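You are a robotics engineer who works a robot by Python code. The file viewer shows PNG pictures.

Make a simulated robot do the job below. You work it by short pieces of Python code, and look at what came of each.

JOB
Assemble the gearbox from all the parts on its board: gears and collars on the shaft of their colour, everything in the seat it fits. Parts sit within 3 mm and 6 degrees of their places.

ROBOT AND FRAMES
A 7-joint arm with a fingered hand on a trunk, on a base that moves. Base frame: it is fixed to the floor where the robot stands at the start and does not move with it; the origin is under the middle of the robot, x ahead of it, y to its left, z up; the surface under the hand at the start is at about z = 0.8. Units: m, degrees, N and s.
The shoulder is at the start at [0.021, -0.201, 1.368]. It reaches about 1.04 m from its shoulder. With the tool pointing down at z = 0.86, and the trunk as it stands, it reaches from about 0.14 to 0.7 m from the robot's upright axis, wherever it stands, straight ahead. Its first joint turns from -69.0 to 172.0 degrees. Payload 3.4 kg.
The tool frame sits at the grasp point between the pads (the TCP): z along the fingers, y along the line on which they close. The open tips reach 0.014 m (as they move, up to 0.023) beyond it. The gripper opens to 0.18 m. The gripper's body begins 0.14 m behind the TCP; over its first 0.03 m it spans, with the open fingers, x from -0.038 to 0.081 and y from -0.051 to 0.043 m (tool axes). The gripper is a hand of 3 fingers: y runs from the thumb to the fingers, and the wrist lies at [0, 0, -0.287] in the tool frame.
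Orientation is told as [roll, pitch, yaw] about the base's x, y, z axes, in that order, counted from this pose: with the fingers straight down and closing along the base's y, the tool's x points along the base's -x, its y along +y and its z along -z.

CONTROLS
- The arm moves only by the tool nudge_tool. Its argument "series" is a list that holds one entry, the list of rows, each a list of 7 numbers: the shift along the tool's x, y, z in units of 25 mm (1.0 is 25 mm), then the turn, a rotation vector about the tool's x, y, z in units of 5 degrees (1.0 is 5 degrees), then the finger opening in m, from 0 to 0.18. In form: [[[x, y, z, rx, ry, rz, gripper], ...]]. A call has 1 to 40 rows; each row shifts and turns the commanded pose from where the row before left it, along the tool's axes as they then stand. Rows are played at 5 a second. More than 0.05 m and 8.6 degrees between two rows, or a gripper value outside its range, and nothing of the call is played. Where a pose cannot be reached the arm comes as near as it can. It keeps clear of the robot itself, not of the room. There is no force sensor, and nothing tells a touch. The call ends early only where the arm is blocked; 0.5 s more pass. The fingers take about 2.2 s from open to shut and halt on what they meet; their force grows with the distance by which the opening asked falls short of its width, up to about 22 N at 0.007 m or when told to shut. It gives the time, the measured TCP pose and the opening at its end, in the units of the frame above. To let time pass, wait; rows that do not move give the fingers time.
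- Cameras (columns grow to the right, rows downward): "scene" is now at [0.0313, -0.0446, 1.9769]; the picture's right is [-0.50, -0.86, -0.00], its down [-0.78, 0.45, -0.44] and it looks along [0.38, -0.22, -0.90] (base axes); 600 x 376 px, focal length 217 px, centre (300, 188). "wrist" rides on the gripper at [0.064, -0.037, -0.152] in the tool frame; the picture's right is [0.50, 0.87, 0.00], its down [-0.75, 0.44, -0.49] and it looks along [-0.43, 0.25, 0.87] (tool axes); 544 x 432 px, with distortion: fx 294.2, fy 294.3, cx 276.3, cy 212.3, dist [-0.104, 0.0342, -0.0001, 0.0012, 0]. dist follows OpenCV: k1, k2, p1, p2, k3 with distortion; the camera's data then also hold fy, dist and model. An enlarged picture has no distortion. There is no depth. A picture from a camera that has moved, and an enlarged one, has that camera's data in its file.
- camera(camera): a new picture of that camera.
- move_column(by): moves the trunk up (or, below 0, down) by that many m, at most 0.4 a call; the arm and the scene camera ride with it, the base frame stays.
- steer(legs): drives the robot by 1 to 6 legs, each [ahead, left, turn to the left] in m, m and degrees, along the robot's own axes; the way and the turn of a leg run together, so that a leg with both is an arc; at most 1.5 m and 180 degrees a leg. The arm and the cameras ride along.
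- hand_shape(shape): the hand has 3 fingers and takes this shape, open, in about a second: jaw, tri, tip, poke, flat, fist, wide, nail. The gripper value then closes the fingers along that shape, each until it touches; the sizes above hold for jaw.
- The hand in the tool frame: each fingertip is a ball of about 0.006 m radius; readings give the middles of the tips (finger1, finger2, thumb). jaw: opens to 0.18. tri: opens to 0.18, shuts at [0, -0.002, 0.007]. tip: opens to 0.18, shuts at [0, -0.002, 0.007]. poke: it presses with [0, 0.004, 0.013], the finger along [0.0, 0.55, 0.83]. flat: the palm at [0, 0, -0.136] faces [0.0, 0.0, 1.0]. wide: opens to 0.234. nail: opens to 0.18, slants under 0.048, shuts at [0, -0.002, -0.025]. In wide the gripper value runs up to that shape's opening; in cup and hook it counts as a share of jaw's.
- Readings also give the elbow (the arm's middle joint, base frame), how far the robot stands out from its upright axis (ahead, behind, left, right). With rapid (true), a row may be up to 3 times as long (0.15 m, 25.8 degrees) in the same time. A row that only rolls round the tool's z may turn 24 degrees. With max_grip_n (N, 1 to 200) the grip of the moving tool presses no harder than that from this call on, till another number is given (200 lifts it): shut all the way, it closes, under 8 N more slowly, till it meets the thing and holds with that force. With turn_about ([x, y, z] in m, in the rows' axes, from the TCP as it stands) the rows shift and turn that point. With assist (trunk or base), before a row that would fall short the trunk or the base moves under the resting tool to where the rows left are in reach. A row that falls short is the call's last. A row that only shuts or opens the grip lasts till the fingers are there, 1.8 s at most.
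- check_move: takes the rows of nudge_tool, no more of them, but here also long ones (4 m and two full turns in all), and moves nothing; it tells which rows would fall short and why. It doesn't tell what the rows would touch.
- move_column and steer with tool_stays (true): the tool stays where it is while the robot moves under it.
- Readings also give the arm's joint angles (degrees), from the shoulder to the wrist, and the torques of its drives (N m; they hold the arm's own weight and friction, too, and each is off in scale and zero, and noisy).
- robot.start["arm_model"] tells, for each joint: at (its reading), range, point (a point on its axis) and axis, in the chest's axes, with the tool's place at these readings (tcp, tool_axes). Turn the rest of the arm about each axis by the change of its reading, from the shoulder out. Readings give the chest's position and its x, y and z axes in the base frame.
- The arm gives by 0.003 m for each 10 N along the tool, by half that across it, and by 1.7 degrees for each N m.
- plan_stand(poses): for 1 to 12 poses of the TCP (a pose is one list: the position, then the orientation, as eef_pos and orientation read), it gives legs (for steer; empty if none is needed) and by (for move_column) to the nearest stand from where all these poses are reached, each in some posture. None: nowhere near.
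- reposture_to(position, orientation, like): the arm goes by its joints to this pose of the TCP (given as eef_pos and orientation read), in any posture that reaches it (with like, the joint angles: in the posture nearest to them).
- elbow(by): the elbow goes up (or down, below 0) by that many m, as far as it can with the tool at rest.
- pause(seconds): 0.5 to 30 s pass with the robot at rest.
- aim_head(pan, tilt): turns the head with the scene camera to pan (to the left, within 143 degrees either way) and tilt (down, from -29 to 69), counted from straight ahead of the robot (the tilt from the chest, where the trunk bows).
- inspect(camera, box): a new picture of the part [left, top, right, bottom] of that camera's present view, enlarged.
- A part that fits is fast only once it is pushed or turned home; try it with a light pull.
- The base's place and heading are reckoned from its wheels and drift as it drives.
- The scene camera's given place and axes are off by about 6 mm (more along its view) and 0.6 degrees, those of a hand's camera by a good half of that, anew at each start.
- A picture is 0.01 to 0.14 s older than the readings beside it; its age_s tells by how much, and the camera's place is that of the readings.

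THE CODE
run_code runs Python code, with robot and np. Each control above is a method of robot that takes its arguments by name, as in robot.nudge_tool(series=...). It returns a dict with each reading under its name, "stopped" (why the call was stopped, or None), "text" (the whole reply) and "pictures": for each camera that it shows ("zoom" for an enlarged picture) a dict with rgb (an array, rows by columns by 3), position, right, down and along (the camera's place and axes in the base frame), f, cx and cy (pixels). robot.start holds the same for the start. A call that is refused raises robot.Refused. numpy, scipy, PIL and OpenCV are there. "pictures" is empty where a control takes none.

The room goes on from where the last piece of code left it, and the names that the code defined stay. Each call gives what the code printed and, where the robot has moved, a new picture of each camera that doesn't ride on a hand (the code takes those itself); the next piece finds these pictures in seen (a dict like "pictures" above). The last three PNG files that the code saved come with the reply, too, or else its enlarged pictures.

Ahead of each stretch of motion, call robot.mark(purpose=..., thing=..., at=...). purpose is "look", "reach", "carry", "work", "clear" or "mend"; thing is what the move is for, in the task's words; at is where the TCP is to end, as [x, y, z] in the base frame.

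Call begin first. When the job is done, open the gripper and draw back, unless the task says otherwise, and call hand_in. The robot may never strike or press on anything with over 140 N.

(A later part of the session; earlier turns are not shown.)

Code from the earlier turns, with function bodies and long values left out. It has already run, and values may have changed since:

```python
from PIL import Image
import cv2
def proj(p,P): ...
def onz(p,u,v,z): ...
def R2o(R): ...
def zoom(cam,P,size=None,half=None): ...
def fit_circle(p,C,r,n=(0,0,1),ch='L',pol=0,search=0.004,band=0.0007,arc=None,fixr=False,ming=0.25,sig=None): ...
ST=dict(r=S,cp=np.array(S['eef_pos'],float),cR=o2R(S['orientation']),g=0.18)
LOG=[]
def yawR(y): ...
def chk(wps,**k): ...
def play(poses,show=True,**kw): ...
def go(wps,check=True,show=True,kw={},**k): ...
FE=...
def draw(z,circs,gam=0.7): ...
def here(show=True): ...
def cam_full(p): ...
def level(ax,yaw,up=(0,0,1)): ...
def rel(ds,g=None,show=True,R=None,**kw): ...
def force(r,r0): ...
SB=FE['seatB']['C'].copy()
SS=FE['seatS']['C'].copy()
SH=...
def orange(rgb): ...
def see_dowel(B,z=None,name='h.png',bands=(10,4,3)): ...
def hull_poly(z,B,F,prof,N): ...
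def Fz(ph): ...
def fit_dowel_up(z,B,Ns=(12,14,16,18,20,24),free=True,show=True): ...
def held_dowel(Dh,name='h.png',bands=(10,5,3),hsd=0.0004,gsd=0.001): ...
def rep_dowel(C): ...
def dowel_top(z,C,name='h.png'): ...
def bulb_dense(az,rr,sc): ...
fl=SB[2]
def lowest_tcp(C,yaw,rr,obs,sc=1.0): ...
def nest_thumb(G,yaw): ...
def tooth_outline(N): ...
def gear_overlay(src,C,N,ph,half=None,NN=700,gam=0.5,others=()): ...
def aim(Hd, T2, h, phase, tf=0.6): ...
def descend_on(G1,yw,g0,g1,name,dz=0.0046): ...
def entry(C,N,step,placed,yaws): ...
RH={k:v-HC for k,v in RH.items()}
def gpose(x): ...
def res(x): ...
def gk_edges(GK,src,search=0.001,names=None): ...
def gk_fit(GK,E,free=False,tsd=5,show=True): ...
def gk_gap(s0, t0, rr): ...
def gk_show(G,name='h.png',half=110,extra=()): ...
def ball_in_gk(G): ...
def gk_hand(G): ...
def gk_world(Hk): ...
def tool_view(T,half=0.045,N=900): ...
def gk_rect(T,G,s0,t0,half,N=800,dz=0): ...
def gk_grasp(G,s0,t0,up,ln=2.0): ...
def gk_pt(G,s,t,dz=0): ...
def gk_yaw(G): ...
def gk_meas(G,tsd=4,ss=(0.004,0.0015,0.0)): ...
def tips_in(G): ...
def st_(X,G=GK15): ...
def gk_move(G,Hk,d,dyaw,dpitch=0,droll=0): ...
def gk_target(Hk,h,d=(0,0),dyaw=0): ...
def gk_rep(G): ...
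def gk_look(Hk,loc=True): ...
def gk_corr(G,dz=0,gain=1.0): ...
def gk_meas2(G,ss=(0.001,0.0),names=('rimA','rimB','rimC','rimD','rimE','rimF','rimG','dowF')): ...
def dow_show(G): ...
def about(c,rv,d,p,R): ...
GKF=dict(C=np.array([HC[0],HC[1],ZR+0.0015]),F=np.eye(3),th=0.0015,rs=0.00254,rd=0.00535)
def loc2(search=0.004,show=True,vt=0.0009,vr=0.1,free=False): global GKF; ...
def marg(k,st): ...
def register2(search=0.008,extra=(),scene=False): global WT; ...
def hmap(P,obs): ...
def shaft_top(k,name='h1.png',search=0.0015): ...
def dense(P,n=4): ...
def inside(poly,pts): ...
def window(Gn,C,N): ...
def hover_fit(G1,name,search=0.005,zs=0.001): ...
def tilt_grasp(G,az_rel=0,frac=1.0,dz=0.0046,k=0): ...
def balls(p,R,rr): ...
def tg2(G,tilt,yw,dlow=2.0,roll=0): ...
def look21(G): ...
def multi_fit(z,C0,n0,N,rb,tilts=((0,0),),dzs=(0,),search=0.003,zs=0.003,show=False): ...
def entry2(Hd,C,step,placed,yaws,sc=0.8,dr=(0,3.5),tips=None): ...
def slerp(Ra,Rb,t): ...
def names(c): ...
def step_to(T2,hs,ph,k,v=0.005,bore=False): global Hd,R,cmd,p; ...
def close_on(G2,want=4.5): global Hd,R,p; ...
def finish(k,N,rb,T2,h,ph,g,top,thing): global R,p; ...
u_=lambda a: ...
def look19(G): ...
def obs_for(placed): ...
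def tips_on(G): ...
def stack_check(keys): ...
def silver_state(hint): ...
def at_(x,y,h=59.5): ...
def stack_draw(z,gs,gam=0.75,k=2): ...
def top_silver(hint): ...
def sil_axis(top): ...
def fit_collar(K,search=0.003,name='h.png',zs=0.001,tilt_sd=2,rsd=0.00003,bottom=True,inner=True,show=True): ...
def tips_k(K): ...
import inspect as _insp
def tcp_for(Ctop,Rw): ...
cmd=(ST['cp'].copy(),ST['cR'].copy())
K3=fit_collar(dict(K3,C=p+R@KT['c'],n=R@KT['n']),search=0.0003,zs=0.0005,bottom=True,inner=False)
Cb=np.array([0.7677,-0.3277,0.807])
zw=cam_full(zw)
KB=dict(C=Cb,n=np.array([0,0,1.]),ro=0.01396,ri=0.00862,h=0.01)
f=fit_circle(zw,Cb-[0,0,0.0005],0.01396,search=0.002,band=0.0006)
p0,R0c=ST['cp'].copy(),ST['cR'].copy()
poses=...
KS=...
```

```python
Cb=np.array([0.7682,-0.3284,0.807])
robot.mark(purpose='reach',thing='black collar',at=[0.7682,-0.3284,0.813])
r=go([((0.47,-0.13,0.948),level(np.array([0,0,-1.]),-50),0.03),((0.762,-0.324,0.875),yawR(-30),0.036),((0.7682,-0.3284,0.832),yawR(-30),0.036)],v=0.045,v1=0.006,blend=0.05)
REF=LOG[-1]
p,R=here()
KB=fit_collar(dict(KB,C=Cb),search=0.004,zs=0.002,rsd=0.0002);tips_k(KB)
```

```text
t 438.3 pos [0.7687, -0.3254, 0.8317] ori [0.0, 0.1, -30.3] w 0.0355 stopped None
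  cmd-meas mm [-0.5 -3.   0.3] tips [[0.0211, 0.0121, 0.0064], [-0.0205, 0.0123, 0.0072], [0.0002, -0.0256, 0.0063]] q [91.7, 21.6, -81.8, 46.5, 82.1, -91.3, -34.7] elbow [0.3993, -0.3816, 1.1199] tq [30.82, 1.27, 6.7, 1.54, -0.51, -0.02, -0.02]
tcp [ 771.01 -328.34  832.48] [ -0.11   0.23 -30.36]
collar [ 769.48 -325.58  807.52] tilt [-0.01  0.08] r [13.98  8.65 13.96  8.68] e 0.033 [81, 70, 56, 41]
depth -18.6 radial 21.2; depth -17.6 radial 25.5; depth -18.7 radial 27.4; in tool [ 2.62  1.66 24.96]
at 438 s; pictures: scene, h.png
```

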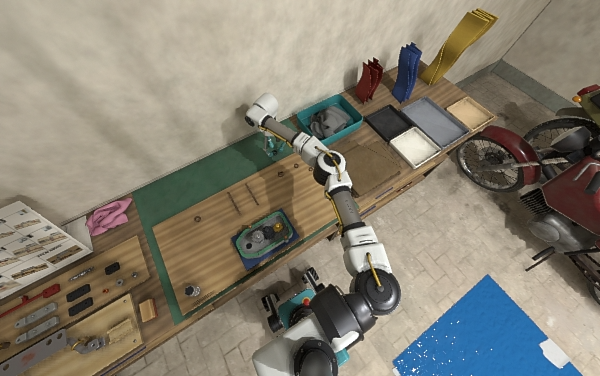

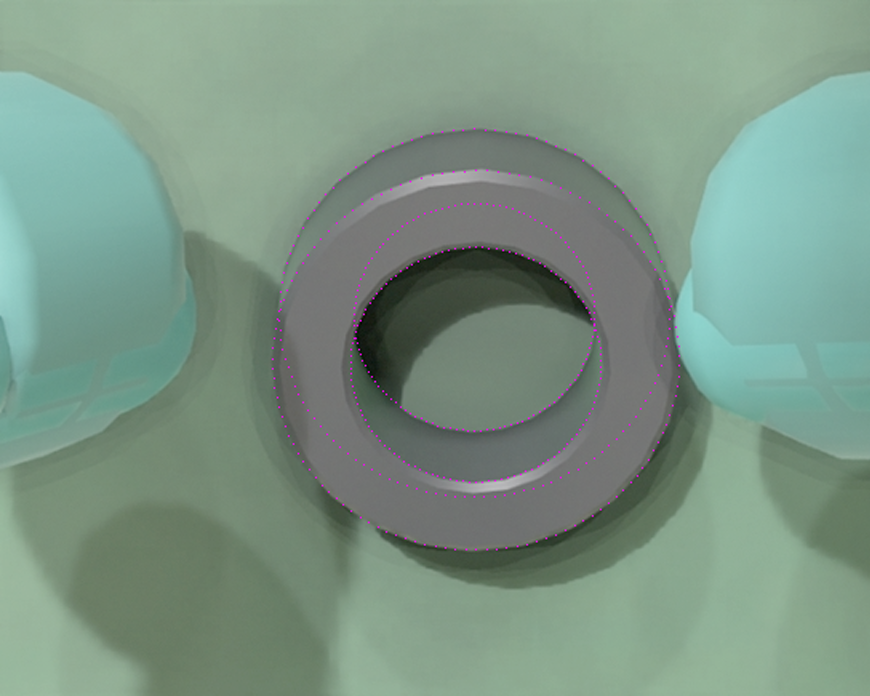

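```python
tgt=KB['C']-R@np.array([0,-0.0002,0.0058])
r=go([(np.array([tgt[0],tgt[1],p[2]-0.006]),),(tgt,)],v=0.008,v0=0.006,v1=0.003,blend=0.003)
cmd=(ST['cp'].copy(),ST['cR'].copy())
print('F',force(LOG[-1],REF))
p,R=here()
KB=fit_collar(dict(KB,C=KB['C']),search=0.002,zs=0.002);tips_k(KB)
```

```text
t 439.9 pos [0.7667, -0.3221, 0.815] ori [0.1, 0.1, -30.3] w 0.036 stopped None
  cmd-meas mm [ 2.9 -3.3 -1.7] tips [[0.0211, 0.0121, 0.0064], [-0.0205, 0.0123, 0.0072], [0.0002, -0.0256, 0.0063]] q [90.1, 21.8, -81.7, 47.5, 81.4, -90.0, -33.9] elbow [0.3989, -0.3841, 1.1081] tq [28.13, 0.86, 6.28, 1.24, -0.29, 0.05, -0.09]
F [-0.2 -0.1  3.5]
tcp [ 767.15 -324.51  813.39] [  0.11   0.25 -30.36]
collar [ 768.05 -325.01  806.49] tilt [-0.31 -0.12] r [13.96  8.62 13.96  8.62] e 0.042 [89, 73, 55, 43]
depth -0.6 radial 25.2; depth 0.5 radial 23.0; depth -0.7 radial 25.6; in tool [-1.05  0.01  6.89]
at 440 s; pictures: scene, h.png
```

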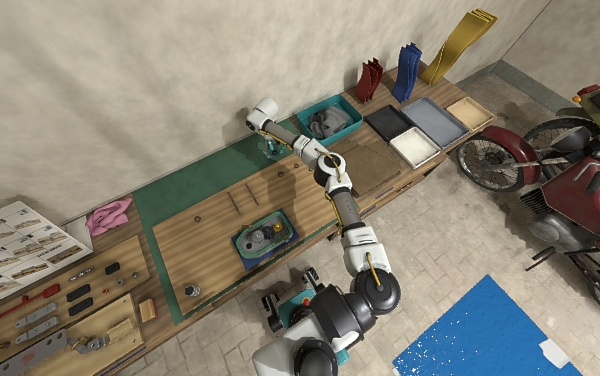

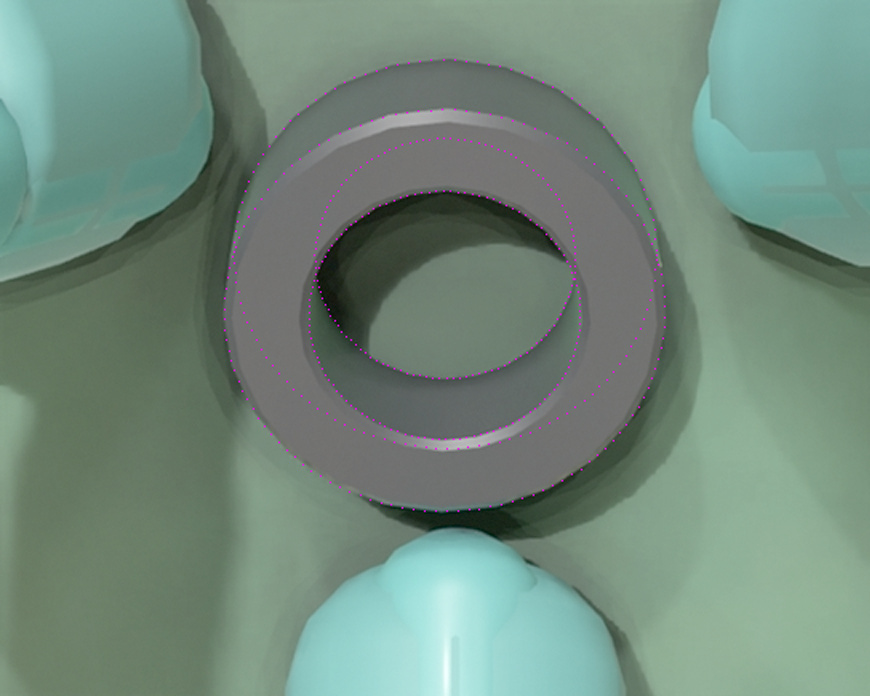

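```python
ST['cp'],ST['cR']=cmd[0].copy(),cmd[1].copy()
p1=cmd[0]+cmd[1]@np.array([-0.0008,0,0.0003])
r=play([(p1,cmd[1],0.030),(p1,cmd[1],0.0)],max_grip_n=6)
cmd=(ST['cp'].copy(),ST['cR'].copy())
print('F',force(LOG[-1],REF))
p,R=here()
KB=fit_collar(KB,search=0.003,zs=0.002);tips_k(KB)
```

```text
t 440.9 pos [0.7666, -0.3219, 0.8126] ori [-0.1, 0.1, -30.3] w 0.0308 stopped None
  cmd-meas mm [ 3.7 -3.9  0.4] tips [[0.015, 0.0088, 0.006], [-0.0141, 0.0085, 0.0055], [0.0008, -0.019, 0.0056]] q [90.1, 21.6, -81.8, 47.1, 81.3, -90.0, -34.2] elbow [0.3947, -0.3831, 1.1128] tq [30.15, 0.21, 6.56, 1.27, -0.37, 0.34, -0.12]
F [-1.1 -0.7  1.5]
tcp [ 766.83 -324.95  813.05] [ -0.18   0.31 -30.34]
collar [ 767.13 -325.7   807.63] tilt [-0.35 -0.01] r [13.96  8.63 13.96  8.62] e 0.037 [69, 77, 42, 42]
depth 0.5 radial 18.2; depth 0.3 radial 16.2; depth 0.1 radial 18.6; in tool [-0.66 -0.48  5.41]
at 441 s; pictures: scene, h.png
```

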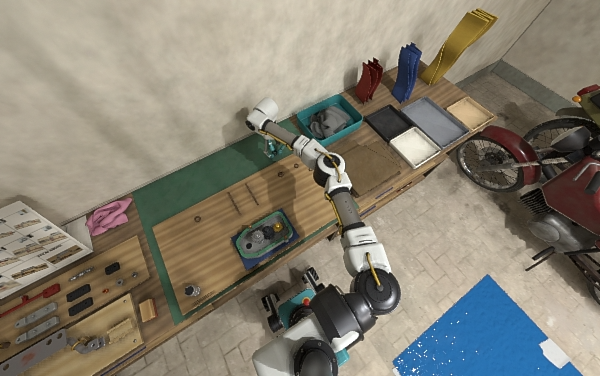

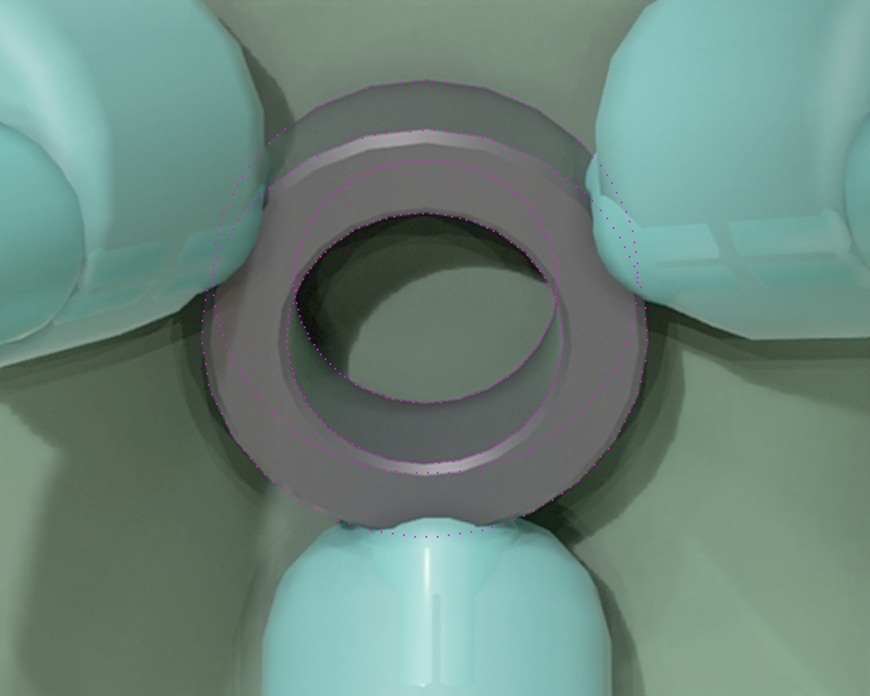

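```python
ST['cp'],ST['cR']=cmd[0].copy(),cmd[1].copy()
robot.mark(purpose='carry',thing='black collar',at=[float(SB[0]),float(SB[1]),0.908])
cT=R.T@(KB['C']-p)
r=rel([[0,0,3],[0,0,9],[0,0,18]])
cmd=(ST['cp'].copy(),ST['cR'].copy())
p,R=here()
KB=fit_collar(dict(KB,C=p+R@cT),search=0.001,zs=0.002);tips_k(KB)
```

```text
t 442.6 pos [0.7662, -0.3224, 0.8315] ori [0.0, 0.1, -30.2] w 0.0307 stopped None
  cmd-meas mm [ 4.1 -3.4 -0.5] tips [[0.015, 0.0088, 0.006], [-0.0141, 0.0085, 0.0055], [0.0008, -0.019, 0.0056]] q [91.8, 22.1, -83.1, 47.9, 83.1, -90.7, -33.8] elbow [0.3985, -0.3853, 1.1233] tq [31.01, 1.31, 7.0, 1.26, -0.56, -0.08, -0.02]
tcp [ 767.25 -325.81  830.44] [-1.000e-02  1.400e-01 -3.042e+01]
collar [ 768.13 -326.64  823.37] tilt [-0.61  1.18] r [13.95  8.74 13.92  8.54] e 0.12 [60, 52, 44, 34]
depth -1.5 radial 18.5; depth -1.4 radial 15.6; depth -1.3 radial 18.9; in tool [-1.19 -0.26  7.07]
at 443 s; pictures: scene, h.png
```

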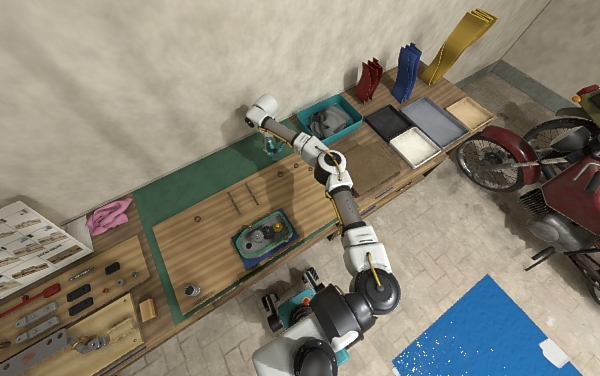

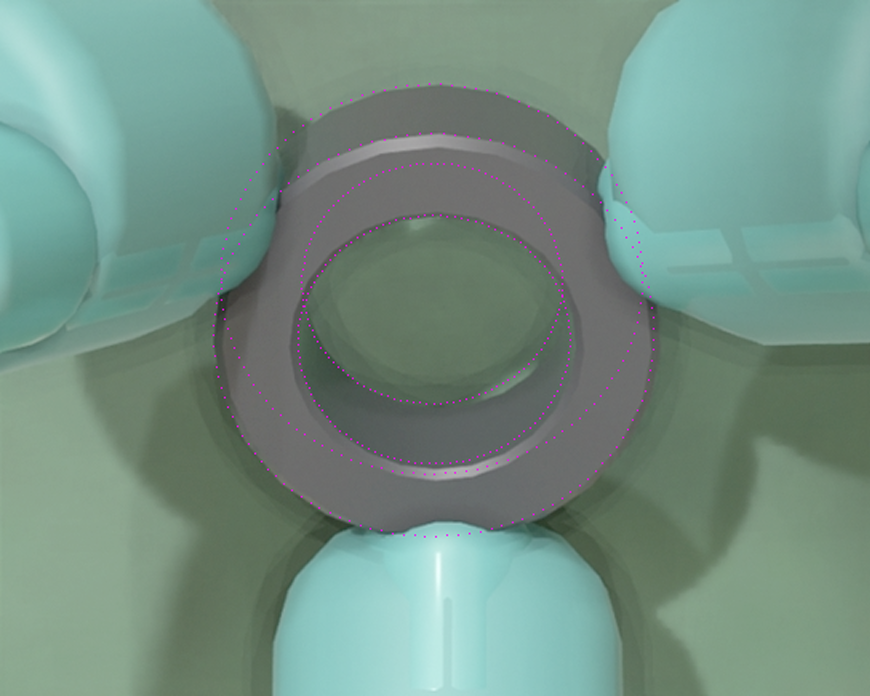

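```python
KB2=fit_collar(dict(KB,C=p+R@cT,n=np.array([0,0,1.])),search=0.0003,zs=0.001,inner=False);tips_k(KB2)
print(SH['B']['T'],SH['B']['base'])
```

```text
collar [ 767.74 -326.47  824.63] tilt [-0.87 -0.27] r [13.97 13.95] e 0.037 [60, 44]
depth 0.1 radial 18.2; depth -0.0 radial 16.0; depth -0.5 radial 18.7; in tool [-0.77 -0.32  5.81]
[(0.064, 0.00845, -1, False), (0.052, 0.00995, -1, False), (0.0401, 0.01097, -1, False), (0.028, 0.01192, -1, False), (0.0133, 0.01512, 0, False), (0.078, 0.0083, 0, True)] [ 0.38463124 -0.11325109  0.82923669]
at 443 s; pictures: h.png
```

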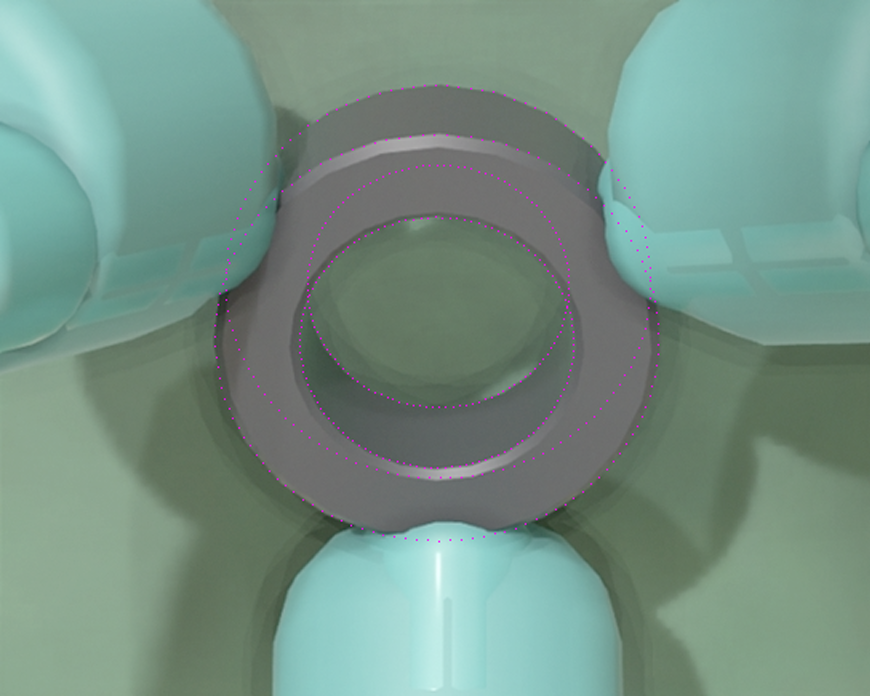

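```python
KT=dict(c=R.T@(KB2['C']-p),n=R.T@(KB2['n']*0.5+np.array([-0.003,0,0.5])))
KT['n']/=np.linalg.norm(KT['n'])
Rl=level(KT['n'],-10);print(R2o(Rl))
Ttop=np.array([SB[0]-0.0004,SB[1],fl+0.0704])
pe=tcp_for(Ttop+[0,0,0.0135],Rl)
r=go([((0.760,-0.322,0.90),),((pe[0]+0.004,pe[1]-0.002,0.962),Rl),(pe,Rl)],v=0.04,v1=0.004,blend=0.04)
REF=LOG[-1]
p,R=loc2(search=0.004)
KB=fit_collar(dict(KB,C=p+R@KT['c'],n=R@KT['n']),search=0.0003,zs=0.0005,inner=False);print(np.round(R.T@(KB['C']-p)*1000,2))
print('bottom - shaft top',np.round((KB['C']-KB['n']*0.01-Ttop)*1000,2))
```

```text
[ -0.43308035   0.59174128 -10.00223642]
t 447.2 pos [0.3834, -0.1112, 0.9274] ori [-0.4, 0.5, -10.0] w 0.0295 stopped None
  cmd-meas mm [ 0.2 -1.6 -0. ] tips [[0.0123, 0.0091, 0.0056], [-0.0161, 0.0089, 0.0061], [0.0003, -0.018, 0.0057]] q [99.8, 36.0, -79.9, 137.2, 101.1, -96.5, 22.3] elbow [0.3615, -0.472, 1.1733] tq [19.43, 0.4, 8.75, -1.08, -0.53, -0.03, -0.12]
loc {'At': 0.7, 'Ab': 0.3, 'Bt': 0.5, 'Bb': 0.3, 'Ct': 0.2, 'Cb': 0.3, 'Dt': 0.3, 'Db': 0.1, 'Et': 0.1, 'Eb': 0.1, 'Gt': 0.2, 'Gb': 0.2} dv [-0.9 -1.8 -0.5] [-0.03 -0.01 -0.02] 
 tcp [ 382.83 -115.23  926.23] [-0.26  0.6  -9.9 ] 
collar [ 383.97 -115.39  920.33] tilt [1.4 0.4] r [13.96 13.96] e 0.049 [66, 43]
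[-1.21  0.07  5.89]
bottom - shaft top [-0.51 -2.21  2.3 ]
at 447 s; pictures: scene, h.png
```

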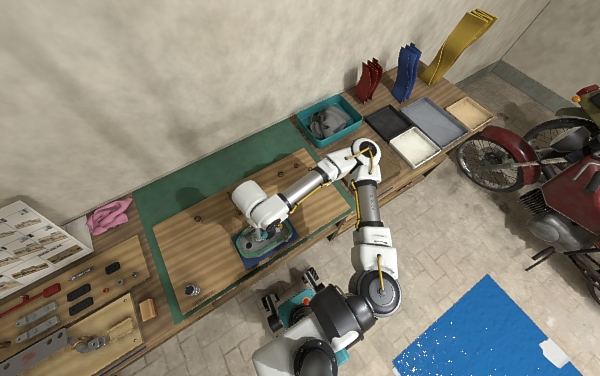

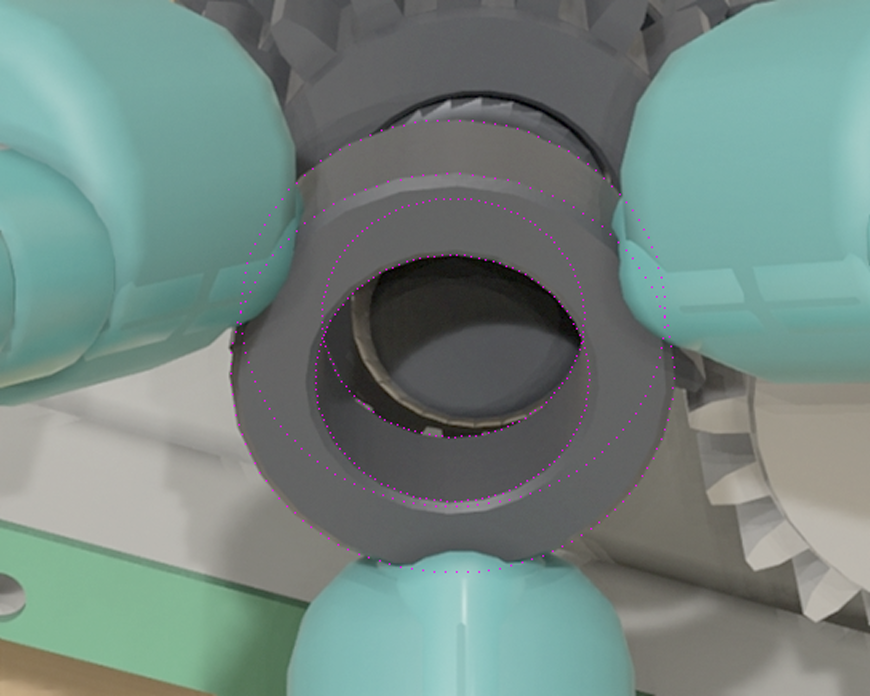

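```python
KB2=fit_collar(KB,search=0.0002,zs=0.0005,inner=True);print(np.round(R.T@(KB2['C']-p)*1000,2))
KB=KB2
KT=dict(c=R.T@(KB['C']-p),n=R.T@KB['n'])
Rl=level(KT['n'],R)
pe=tcp_for(Ttop+[0,0,0.0116],Rl);print(np.round((pe-p)*1000,2))
r=play([(p+(pe-p)*0.6,Rl,0.0),(pe,Rl,0.0)])
REF=LOG[-1]
p,R=loc2(search=0.002)
KB=fit_collar(dict(KB,C=p+R@KT['c'],n=R@KT['n']),search=0.0002,zs=0.0005,inner=True);print(np.round(R.T@(KB['C']-p)*1000,2))
print('bottom - shaft top',np.round((KB['C']-KB['n']*0.01-Ttop)*1000,2))
```

```text
collar [ 383.95 -115.4   920.46] tilt [1.34 0.9 ] r [13.95  8.65 13.96  8.6 ] e 0.056 [69, 104, 43, 39]
[-1.19  0.06  5.75]
[ 0.15  2.06 -0.85]
t 447.9 pos [0.3829, -0.1096, 0.9264] ori [0.5, -0.6, -9.8] w 0.0295 stopped None
  cmd-meas mm [ 0.1 -3.6 -1. ] tips [[0.0123, 0.0091, 0.0056], [-0.0161, 0.0089, 0.0061], [0.0003, -0.018, 0.0057]] q [99.6, 36.4, -79.9, 138.3, 99.6, -95.9, 22.9] elbow [0.3619, -0.4721, 1.1709] tq [19.59, 0.49, 8.93, -1.14, -0.52, 0.14, -0.06]
loc {'At': 0.6, 'Ab': 0.4, 'Bt': 0.5, 'Bb': 0.4, 'Ct': 0.1, 'Cb': 0.2, 'Dt': 0.4, 'Db': 0.0, 'Et': 0.1, 'Eb': 0.1, 'Gt': 0.2, 'Gb': 0.2} dv [-1.1 -2.1 -0.4] [-0.01  0.05 -0.06] 
 tcp [ 382.8  -113.87  925.14] [ 0.51 -0.47 -9.84] 
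collar [ 384.02 -113.99  919.46] tilt [ 0.12 -0.09] r [13.94  8.64 13.96  8.63] e 0.044 [69, 101, 46, 43]
[-1.17  0.04  5.69]
bottom - shaft top [-0.24 -0.73  1.42]
at 448 s; pictures: scene, h.png
```

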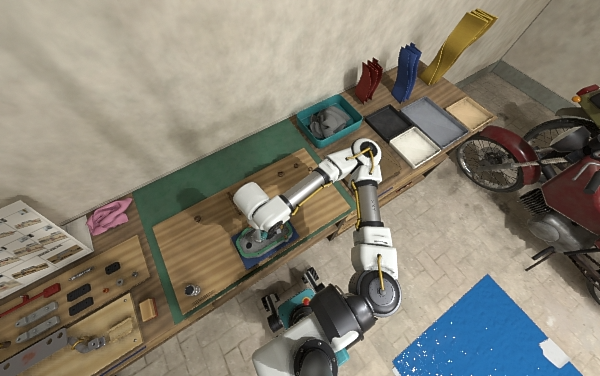

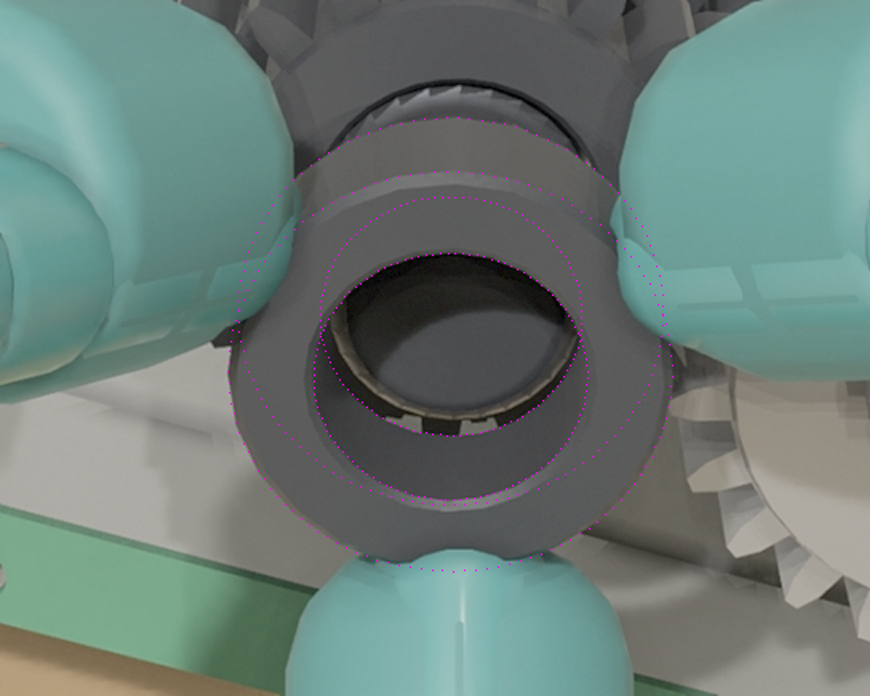

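```python
r=rel([[0.2,0.4,-1.3],[0.2,0.4,-3.2],[0.2,0.35,-5.2],[0.2,0.3,-7.2]])
cmd=(ST['cp'].copy(),ST['cR'].copy())
print('F',force(LOG[-1],REF))
p,R=loc2(search=0.002)
KB=fit_collar(dict(KB,C=p+R@KT['c'],n=R@KT['n']),search=0.0002,zs=0.0005,inner=False);print(np.round(R.T@(KB['C']-p)*1000,2))
print('bottom - shaft top',np.round((KB['C']-KB['n']*0.01-Ttop)*1000,2),'cmd-meas',np.round((cmd[0]-p)*1000,2))
```

```text
t 449.2 pos [0.3828, -0.1096, 0.9194] ori [0.6, -0.5, -9.8] w 0.0295 stopped None
  cmd-meas mm [ 0.2 -4.  -1.5] tips [[0.0123, 0.0091, 0.0056], [-0.0161, 0.0089, 0.0061], [0.0003, -0.018, 0.0057]] q [98.9, 36.5, -80.5, 138.6, 98.4, -95.5, 22.9] elbow [0.3605, -0.4747, 1.1645] tq [18.99, 0.72, 8.19, -0.53, -0.24, 0.05, -0.03]
F [0.6 0.5 1.5]
loc {'At': 0.7, 'Ab': 0.4, 'Bt': 0.5, 'Bb': 0.4, 'Ct': 0.2, 'Cb': 0.2, 'Dt': 0.3, 'Db': 0.1, 'Et': 0.1, 'Eb': 0.1, 'Gt': 0.3, 'Gb': 0.2} dv [-1.3 -0.6 -0.6] [-0.02  0.03  0.01] 
 tcp [ 383.   -113.6   918.54] [ 0.71 -0.4  -9.85] 
collar [ 384.37 -113.56  912.83] tilt [-0.45 -0.2 ] r [13.97 13.95] e 0.05 [68, 37]
[-1.3   0.2   5.72]
bottom - shaft top [ 0.22 -0.28 -5.21] cmd-meas [ 0.    0.03 -0.6 ]
at 449 s; pictures: scene, h.png
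```

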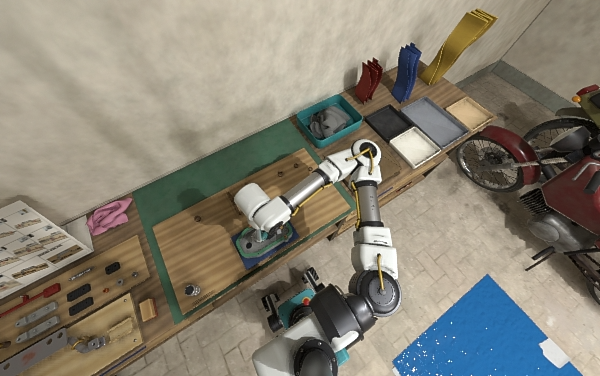

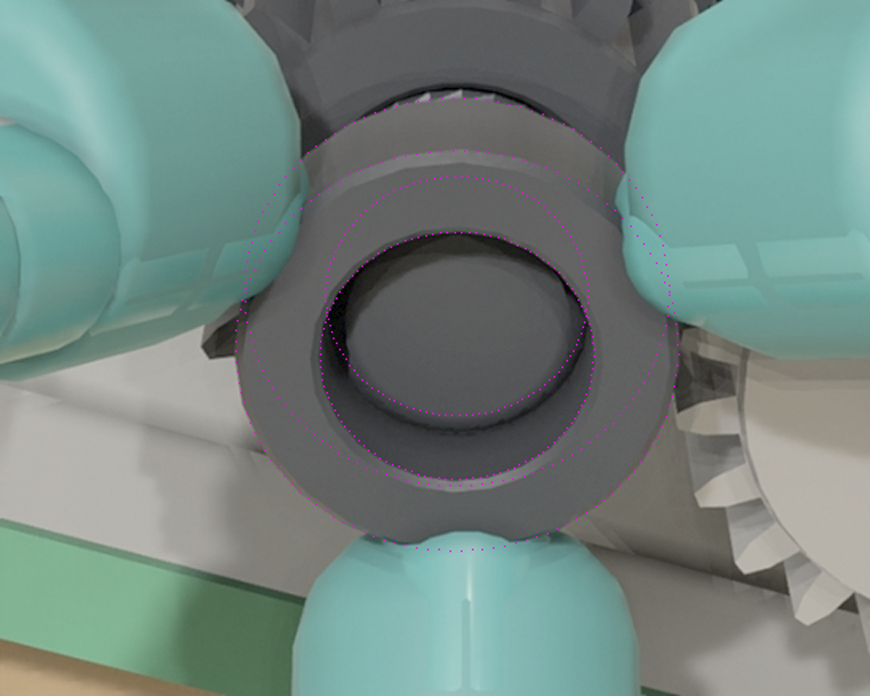

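```python
r=rel([[-0.1,0,-2.5],[-0.2,0,-5.2],[-0.2,0,-7.8],[-0.2,0,-10],[-0.2,0,-11.6]])
cmd=(ST['cp'].copy(),ST['cR'].copy())
print('F',force(LOG[-1],REF))
p,R=loc2(search=0.002)
KB=fit_collar(dict(KB,C=p+R@KT['c'],n=R@KT['n']),search=0.0002,zs=0.0005,inner=False);print(np.round(R.T@(KB['C']-p)*1000,2))
print('collar top h',np.round((KB['C']-[SB[0],SB[1],fl])*1000,2),'cmd-meas',np.round((cmd[0]-p)*1000,2))
```

```text
t 450.9 pos [0.3814, -0.1089, 0.908] ori [0.6, -0.5, -9.8] w 0.0295 stopped None
  cmd-meas mm [ 1.4 -4.7 -1.1] tips [[0.0157, 0.0091, 0.0064], [-0.0161, 0.0089, 0.0061], [0.0002, -0.0194, 0.0054]] q [97.7, 36.5, -81.6, 138.9, 96.5, -95.1, 23.0] elbow [0.3595, -0.474, 1.1594] tq [19.05, 0.66, 8.29, 0.24, 0.05, 0.16, -0.05]
F [2.  0.4 0.4]
loc {'At': 0.6, 'Ab': 0.4, 'Bt': 0.5, 'Bb': 0.4, 'Ct': 0.2, 'Cb': 0.2, 'Dt': 0.3, 'Db': 0.1, 'Et': 0.1, 'Eb': 0.1, 'Gt': 0.2, 'Gb': 0.2} dv [ 0.3 -1.6 -1.1] [-0.07  0.03  0.01] 
 tcp [ 382.57 -112.96  907.23] [ 0.72 -0.44 -9.84] 
collar [ 384.11 -113.14  901.33] tilt [-0.76 -0.07] r [13.98 13.94] e 0.052 [74, 47]
[-1.51  0.    5.91]
collar top h [-0.52  0.11 63.7 ] cmd-meas [ 0.23 -0.65 -0.29]
at 451 s; pictures: scene, h.png
```

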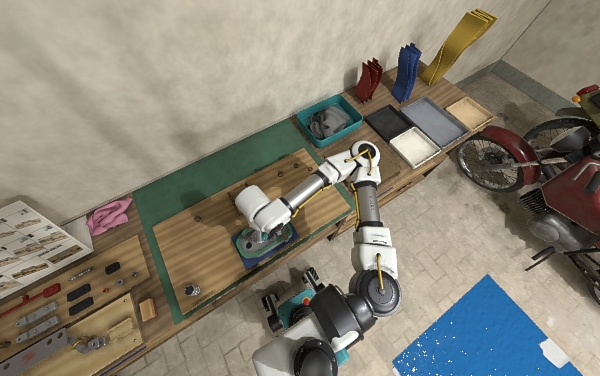

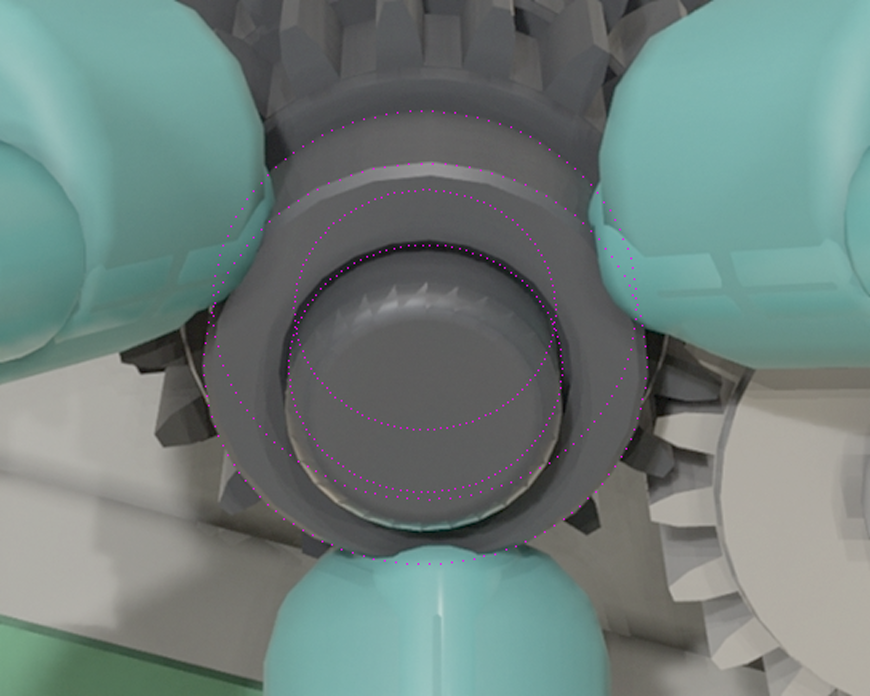

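```python
Cd=np.array([0.325,0.235,0.86])
zs=zoom('scene',Cd,size=0.05)
Image.fromarray(cv2.resize(draw(cam_full(zs),[(np.array([0.325,0.235,0.90]),0.019),(np.array([0.325,0.235,0.8115]),0.019)],gam=0.7),None,fx=2,fy=2,interpolation=cv2.INTER_CUBIC)).save('a.png')
rr=robot.camera(camera='wrist');Image.fromarray(rr['pictures']['wrist']['rgb']).save('c.png')
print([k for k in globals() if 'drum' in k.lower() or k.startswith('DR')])
```

```text
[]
at 451 s; pictures: a.png, c.png
```

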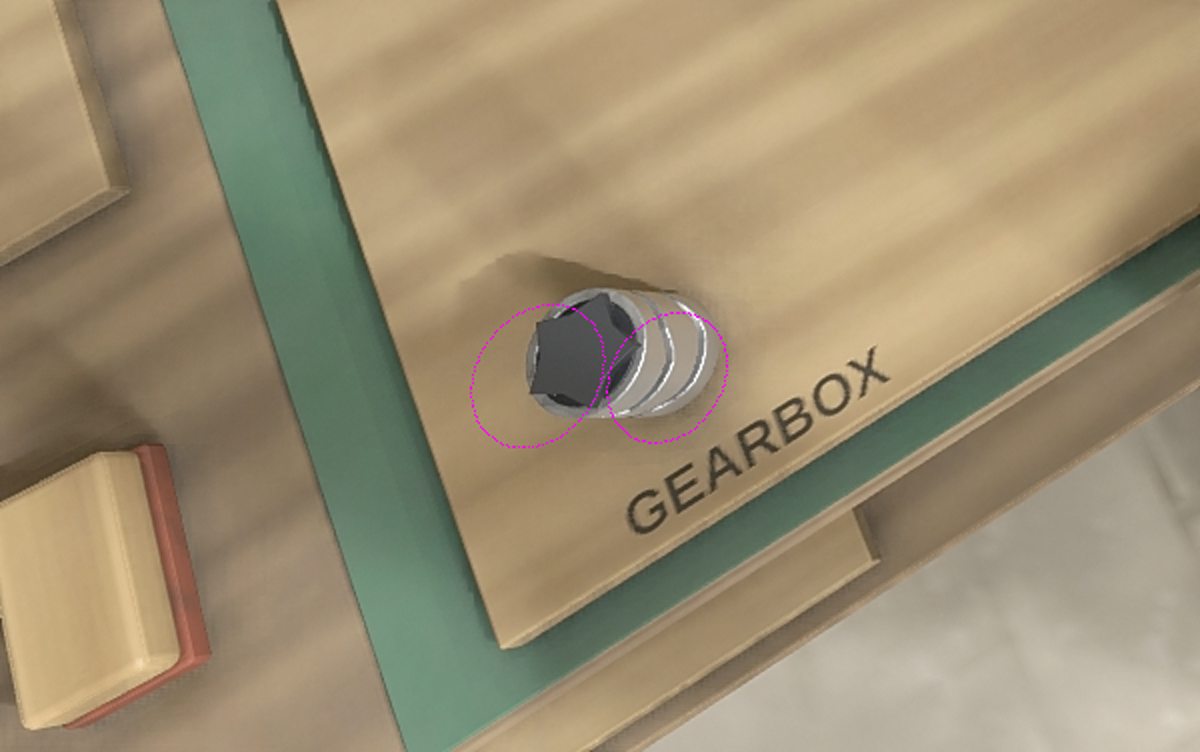

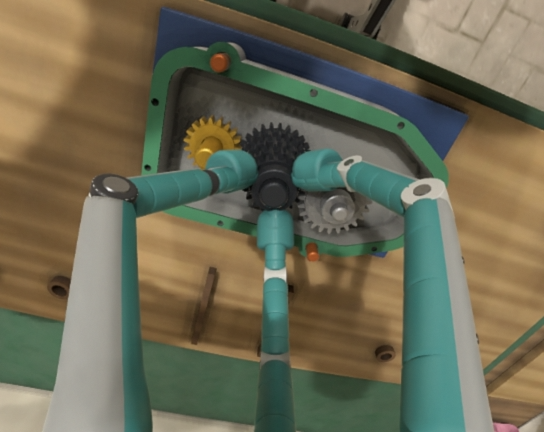

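```python
ST['cp'],ST['cR']=cmd[0].copy(),cmd[1].copy()
robot.mark(purpose='clear',thing='black collar',at=[float(cmd[0][0]),float(cmd[0][1]),0.943])
p0,R0c=ST['cp'].copy(),ST['cR'].copy()
poses=[(p0+[0,0,0.001],R0c,0.038),(p0+[0,0,0.002],R0c,0.038),(p0+[0,0,0.004],R0c,0.038),(p0+[0,0,0.011],R0c,0.038),(p0+[0,0,0.025],R0c,0.038),(p0+[0,0,0.038],R0c,0.038)]
r=play(poses)
p,R=loc2(search=0.003)
KB=fit_collar(dict(KB,C=np.array([SB[0]-0.0004,SB[1],fl+0.0643]),n=np.array([0,0,1.])),search=0.0008,zs=0.001,bottom=True,inner=False)
print('black collar top',np.round((KB['C']-[SB[0],SB[1],fl])*1000,2))
KS=fit_collar(dict(KS),search=0.0005,zs=0.001,bottom=True,inner=False,name='h2.png')
print('silver collar top',np.round((KS['C']-[SS[0],SS[1],fl])*1000,2))
rr=robot.camera(camera='wrist');Image.fromarray(rr['pictures']['wrist']['rgb']).save('c.png')
```

```text
t 452.7 pos [0.3823, -0.1085, 0.9457] ori [0.6, -0.5, -9.8] w 0.0365 stopped None
  cmd-meas mm [ 0.5 -5.1 -0.8] tips [[0.0218, 0.0135, 0.0071], [-0.0225, 0.0134, 0.0079], [-0.0001, -0.0253, 0.0081]] q [101.2, 36.0, -77.8, 137.5, 102.6, -97.0, 22.9] elbow [0.3557, -0.4723, 1.1806] tq [20.47, -0.12, 8.68, -1.95, -0.39, -0.02, -0.05]
loc {'At': 0.7, 'Ab': 0.4, 'Bt': 0.5, 'Bb': 0.4, 'Ct': 0.1, 'Cb': 0.2, 'Dt': 0.4, 'Db': 0.2, 'Et': 0.1, 'Eb': 0.1, 'Gt': 0.2, 'Gb': 0.2} dv [-1.4 -2.7 -1.1] [-0.02 -0.03 -0.01] 
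 tcp [ 383.1  -112.53  944.79] [ 0.75 -0.53 -9.86] 
collar [ 384.33 -113.08  901.27] tilt [-0.34 -0.28] r [13.97 13.94] e 0.052 [81, 54]
black collar top [-0.3   0.17 63.64]
collar [382.22 -71.11 901.8 ] tilt [ 0.18 -0.49] r [10.46] e 0.039 [61]
silver collar top [-0.34  0.23 64.17]
at 453 s; pictures: scene, h.png, h2.png, c.png
```

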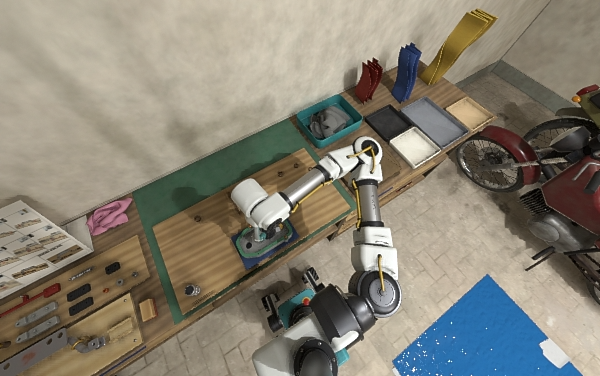

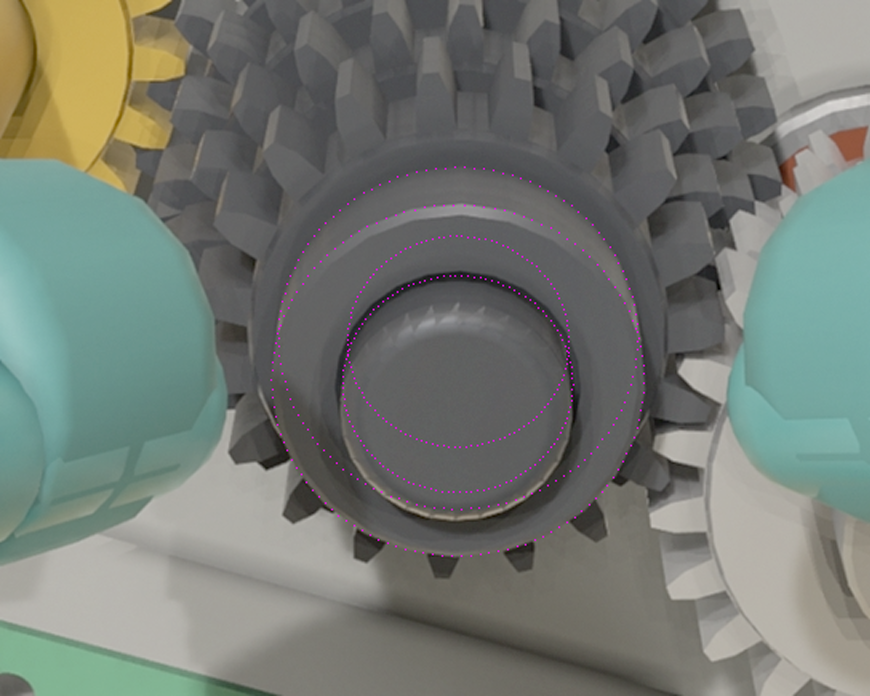

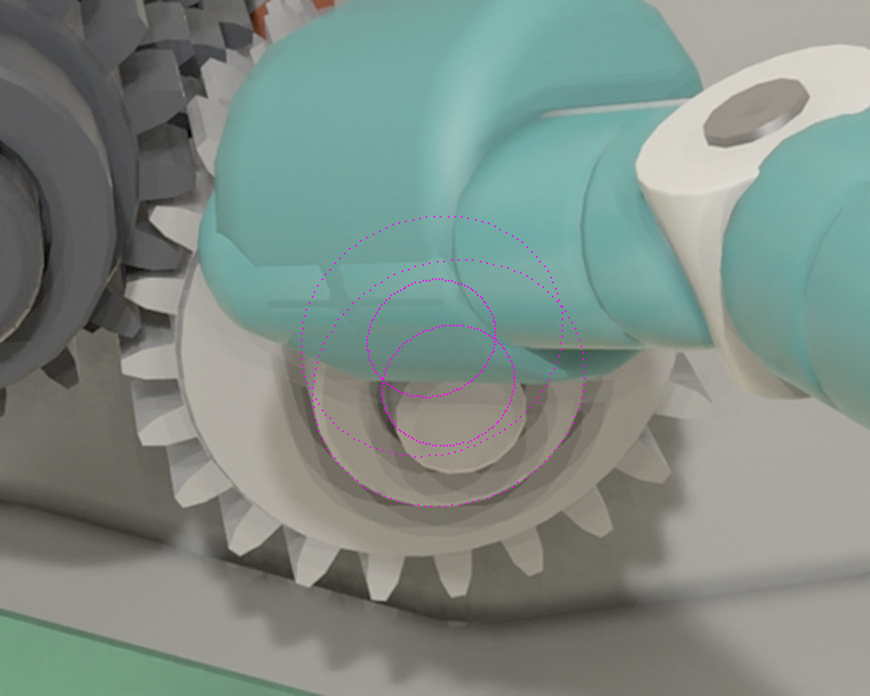

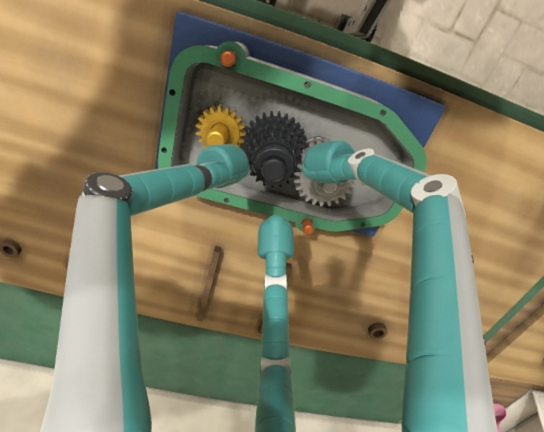

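```python
Dd=np.array([0.330,0.229,0.925])
for y in (-57,-45,-30): print(y,chk([((0.37,-0.03,0.955),yawR(-25),0.045),((0.333,0.21,0.945),yawR(y),0.058),(Dd,yawR(y),0.058),((0.33,0.229,0.87),)]))
print({k:np.round((GKF['C']+GKF['F'][:,:2]@RH[k])*1000,1) for k in RH})
print(FE['seatD'])
```

```text
-57 every row is in reach
-45 every row is in reach
-30 every row is in reach
{'rimA': array([ 414.8, -199.9,  863.1]), 'rimB': array([ 366.9, -202.2,  863.1]), 'rimC': array([ 442.8, -137.5,  863.1]), 'rimD': array([ 327.2, -107. ,  863.1]), 'rimE': array([325. , -43.2, 863.1]), 'rimF': array([378.2,  14.4, 863.1]), 'rimG': array([423.3,  -8.3, 863.1]), 'dowF': array([439.9, -59.6, 863.1]), 'dowN': array([ 329.1, -167. ,  863.1])}
{'C': array([ 0.38004414, -0.02045808,  0.83763779]), 'r': np.float64(0.013188506529466156), 'ch': 'L', 'pol': 1, 'sd': array([7.45740583e-04, 6.22915182e-04, 1.33259155e-03, 3.64340081e-05])}
at 453 s; pictures: scene
```

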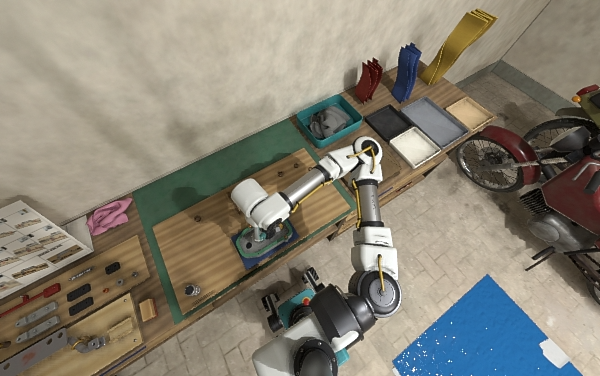

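```python
robot.mark(purpose='reach',thing='shift drum',at=[0.330,0.229,0.873])
r=go([((0.37,-0.03,0.953),yawR(-25),0.045),((0.333,0.215,0.945),yawR(-57),0.058),((0.330,0.229,0.922),yawR(-57),0.058)],v=0.045,v1=0.006,blend=0.04)
REF=LOG[-1]
p,R=here()
rr=robot.camera(camera='wrist');Image.fromarray(rr['pictures']['wrist']['rgb']).save('c.png')
zD=cam_full(zoom('wrist',np.array([0.330,0.229,0.852]),size=0.036))
Image.fromarray(cv2.resize(zD['rgb'],None,fx=2,fy=2,interpolation=cv2.INTER_CUBIC)).save('a.png')
```

```text
t 455.9 pos [0.3294, 0.2332, 0.9215] ori [0.0, 0.0, -57.0] w 0.0562 stopped None
  cmd-meas mm [ 0.6 -4.2  0.5] tips [[0.0295, 0.0174, 0.0068], [-0.0304, 0.0182, 0.0087], [-0.0003, -0.0351, 0.008]] q [106.1, -16.6, -86.6, 97.4, 98.9, -89.5, 81.7] elbow [0.3847, -0.1301, 1.21] tq [18.84, 3.72, 9.87, -0.9, -0.55, 0.18, -0.07]
tcp [330.89 231.76 921.34] [ -0.12   0.17 -57.02]
at 456 s; pictures: scene, c.png, a.png
```

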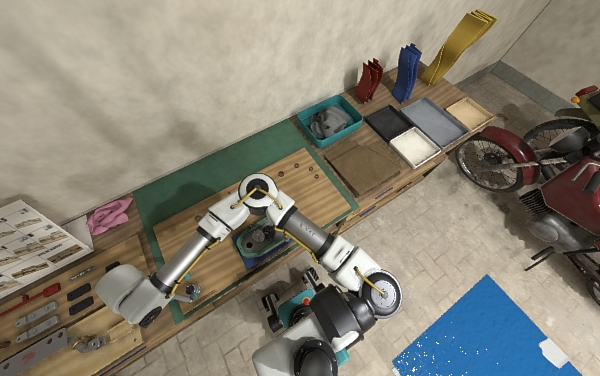

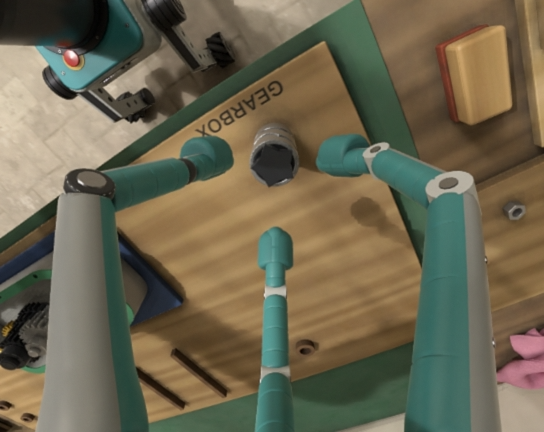

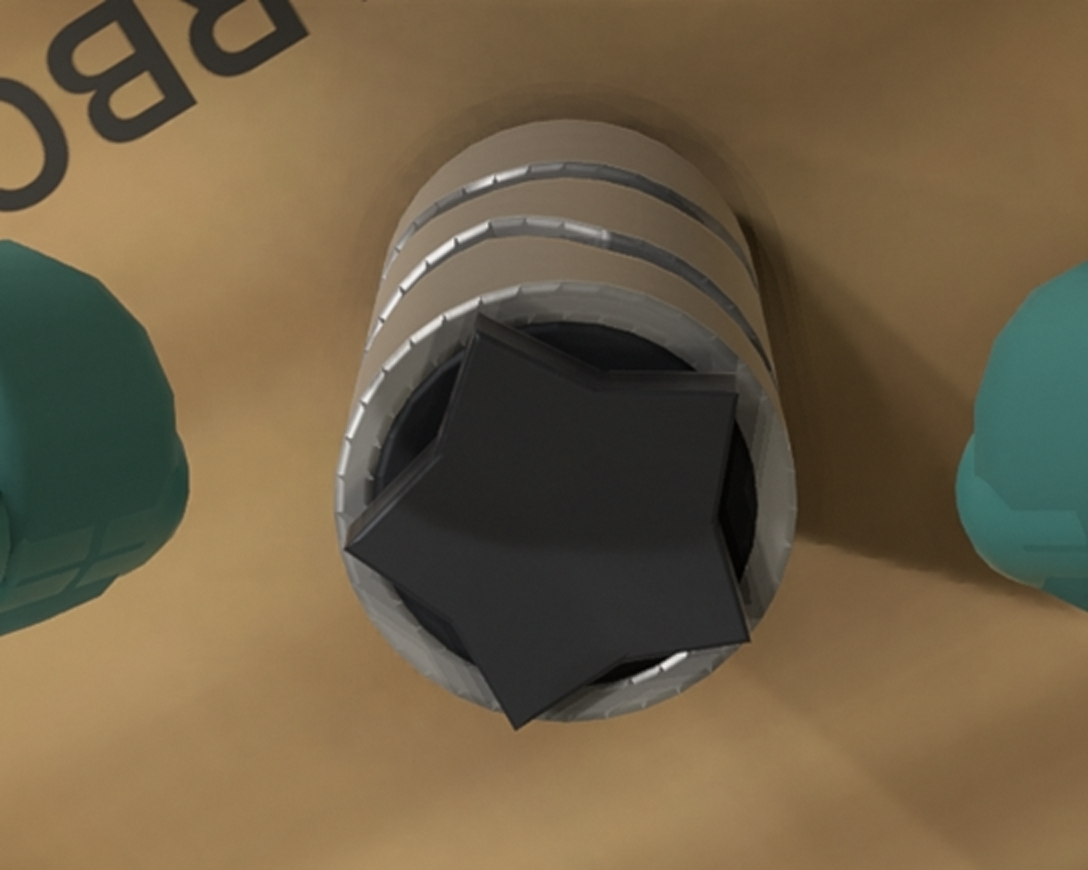

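```python
star_px=np.array([(478,331),(737,392),(750,641),(516,730),(345,549)])/2
star_in=np.array([(598,389),(717,522),(622,660),(452,626),(441,456)])/2
zD1=zD
for zt in (0.865,0.87,0.875,0.88):
    P=np.array([onz(zD,u,v,zt) for u,v in star_px]);c=P.mean(0);print(zt,'star c',np.round(c*1000,2),'r',np.round(np.linalg.norm(P-c,axis=1)*1000,2))
c_guess=onz(zD,566/2,500/2,0.868)
f=fit_circle(zD,c_guess,0.0175,search=0.002,band=0.001);print(np.round(f['C']*1000,2),f['r'],f['frac'],f['rms'])
cam=zD['position'];print(cam)
dv=f['C']-cam;az=np.degrees(np.arctan2(dv[1],dv[0]))
# height of the lower edge at this scale
for h in np.arange(0.81,0.83,0.002):
    q=proj(zD,np.array([f['C'][0],f['C'][1],h])-np.array([*(dv[:2]/np.linalg.norm(dv[:2])),0])*f['r']);print(round(h,3),np.round(np.array(q)*2,1))
Image.fromarray(cv2.resize(draw(zD,[(f['C'],f['r']),(np.array([f['C'][0],f['C'][1],0.82]),f['r'])],gam=0.8),None,fx=2,fy=2,interpolation=cv2.INTER_CUBIC)).save('a.png')
```

```text
0.865 star c [333.8  229.06 865.  ] r [17.95 17.98 17.96 18.03 17.98]
0.87 star c [332.16 229.95 870.  ] r [17.53 17.56 17.53 17.6  17.56]
0.875 star c [330.51 230.83 875.  ] r [17.1  17.13 17.11 17.17 17.13]
0.88 star c [328.87 231.72 880.  ] r [16.67 16.7  16.68 16.74 16.7 ]
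[329.81 232.15 868.  ] 0.017323069563755168 0.30833333333333335 0.00013955776158411652
[0.26462976 0.26633045 1.07551825]
0.81 [580.6 104.1]
0.812 [580.6 108.7]
0.814 [580.5 113.4]
0.816 [580.5 118.2]
0.818 [580.4 123. ]
0.82 [580.4 127.9]
0.822 [580.3 132.8]
0.824 [580.3 137.8]
0.826 [580.2 142.9]
0.828 [580.2 148.1]
at 456 s; pictures: a.png
```

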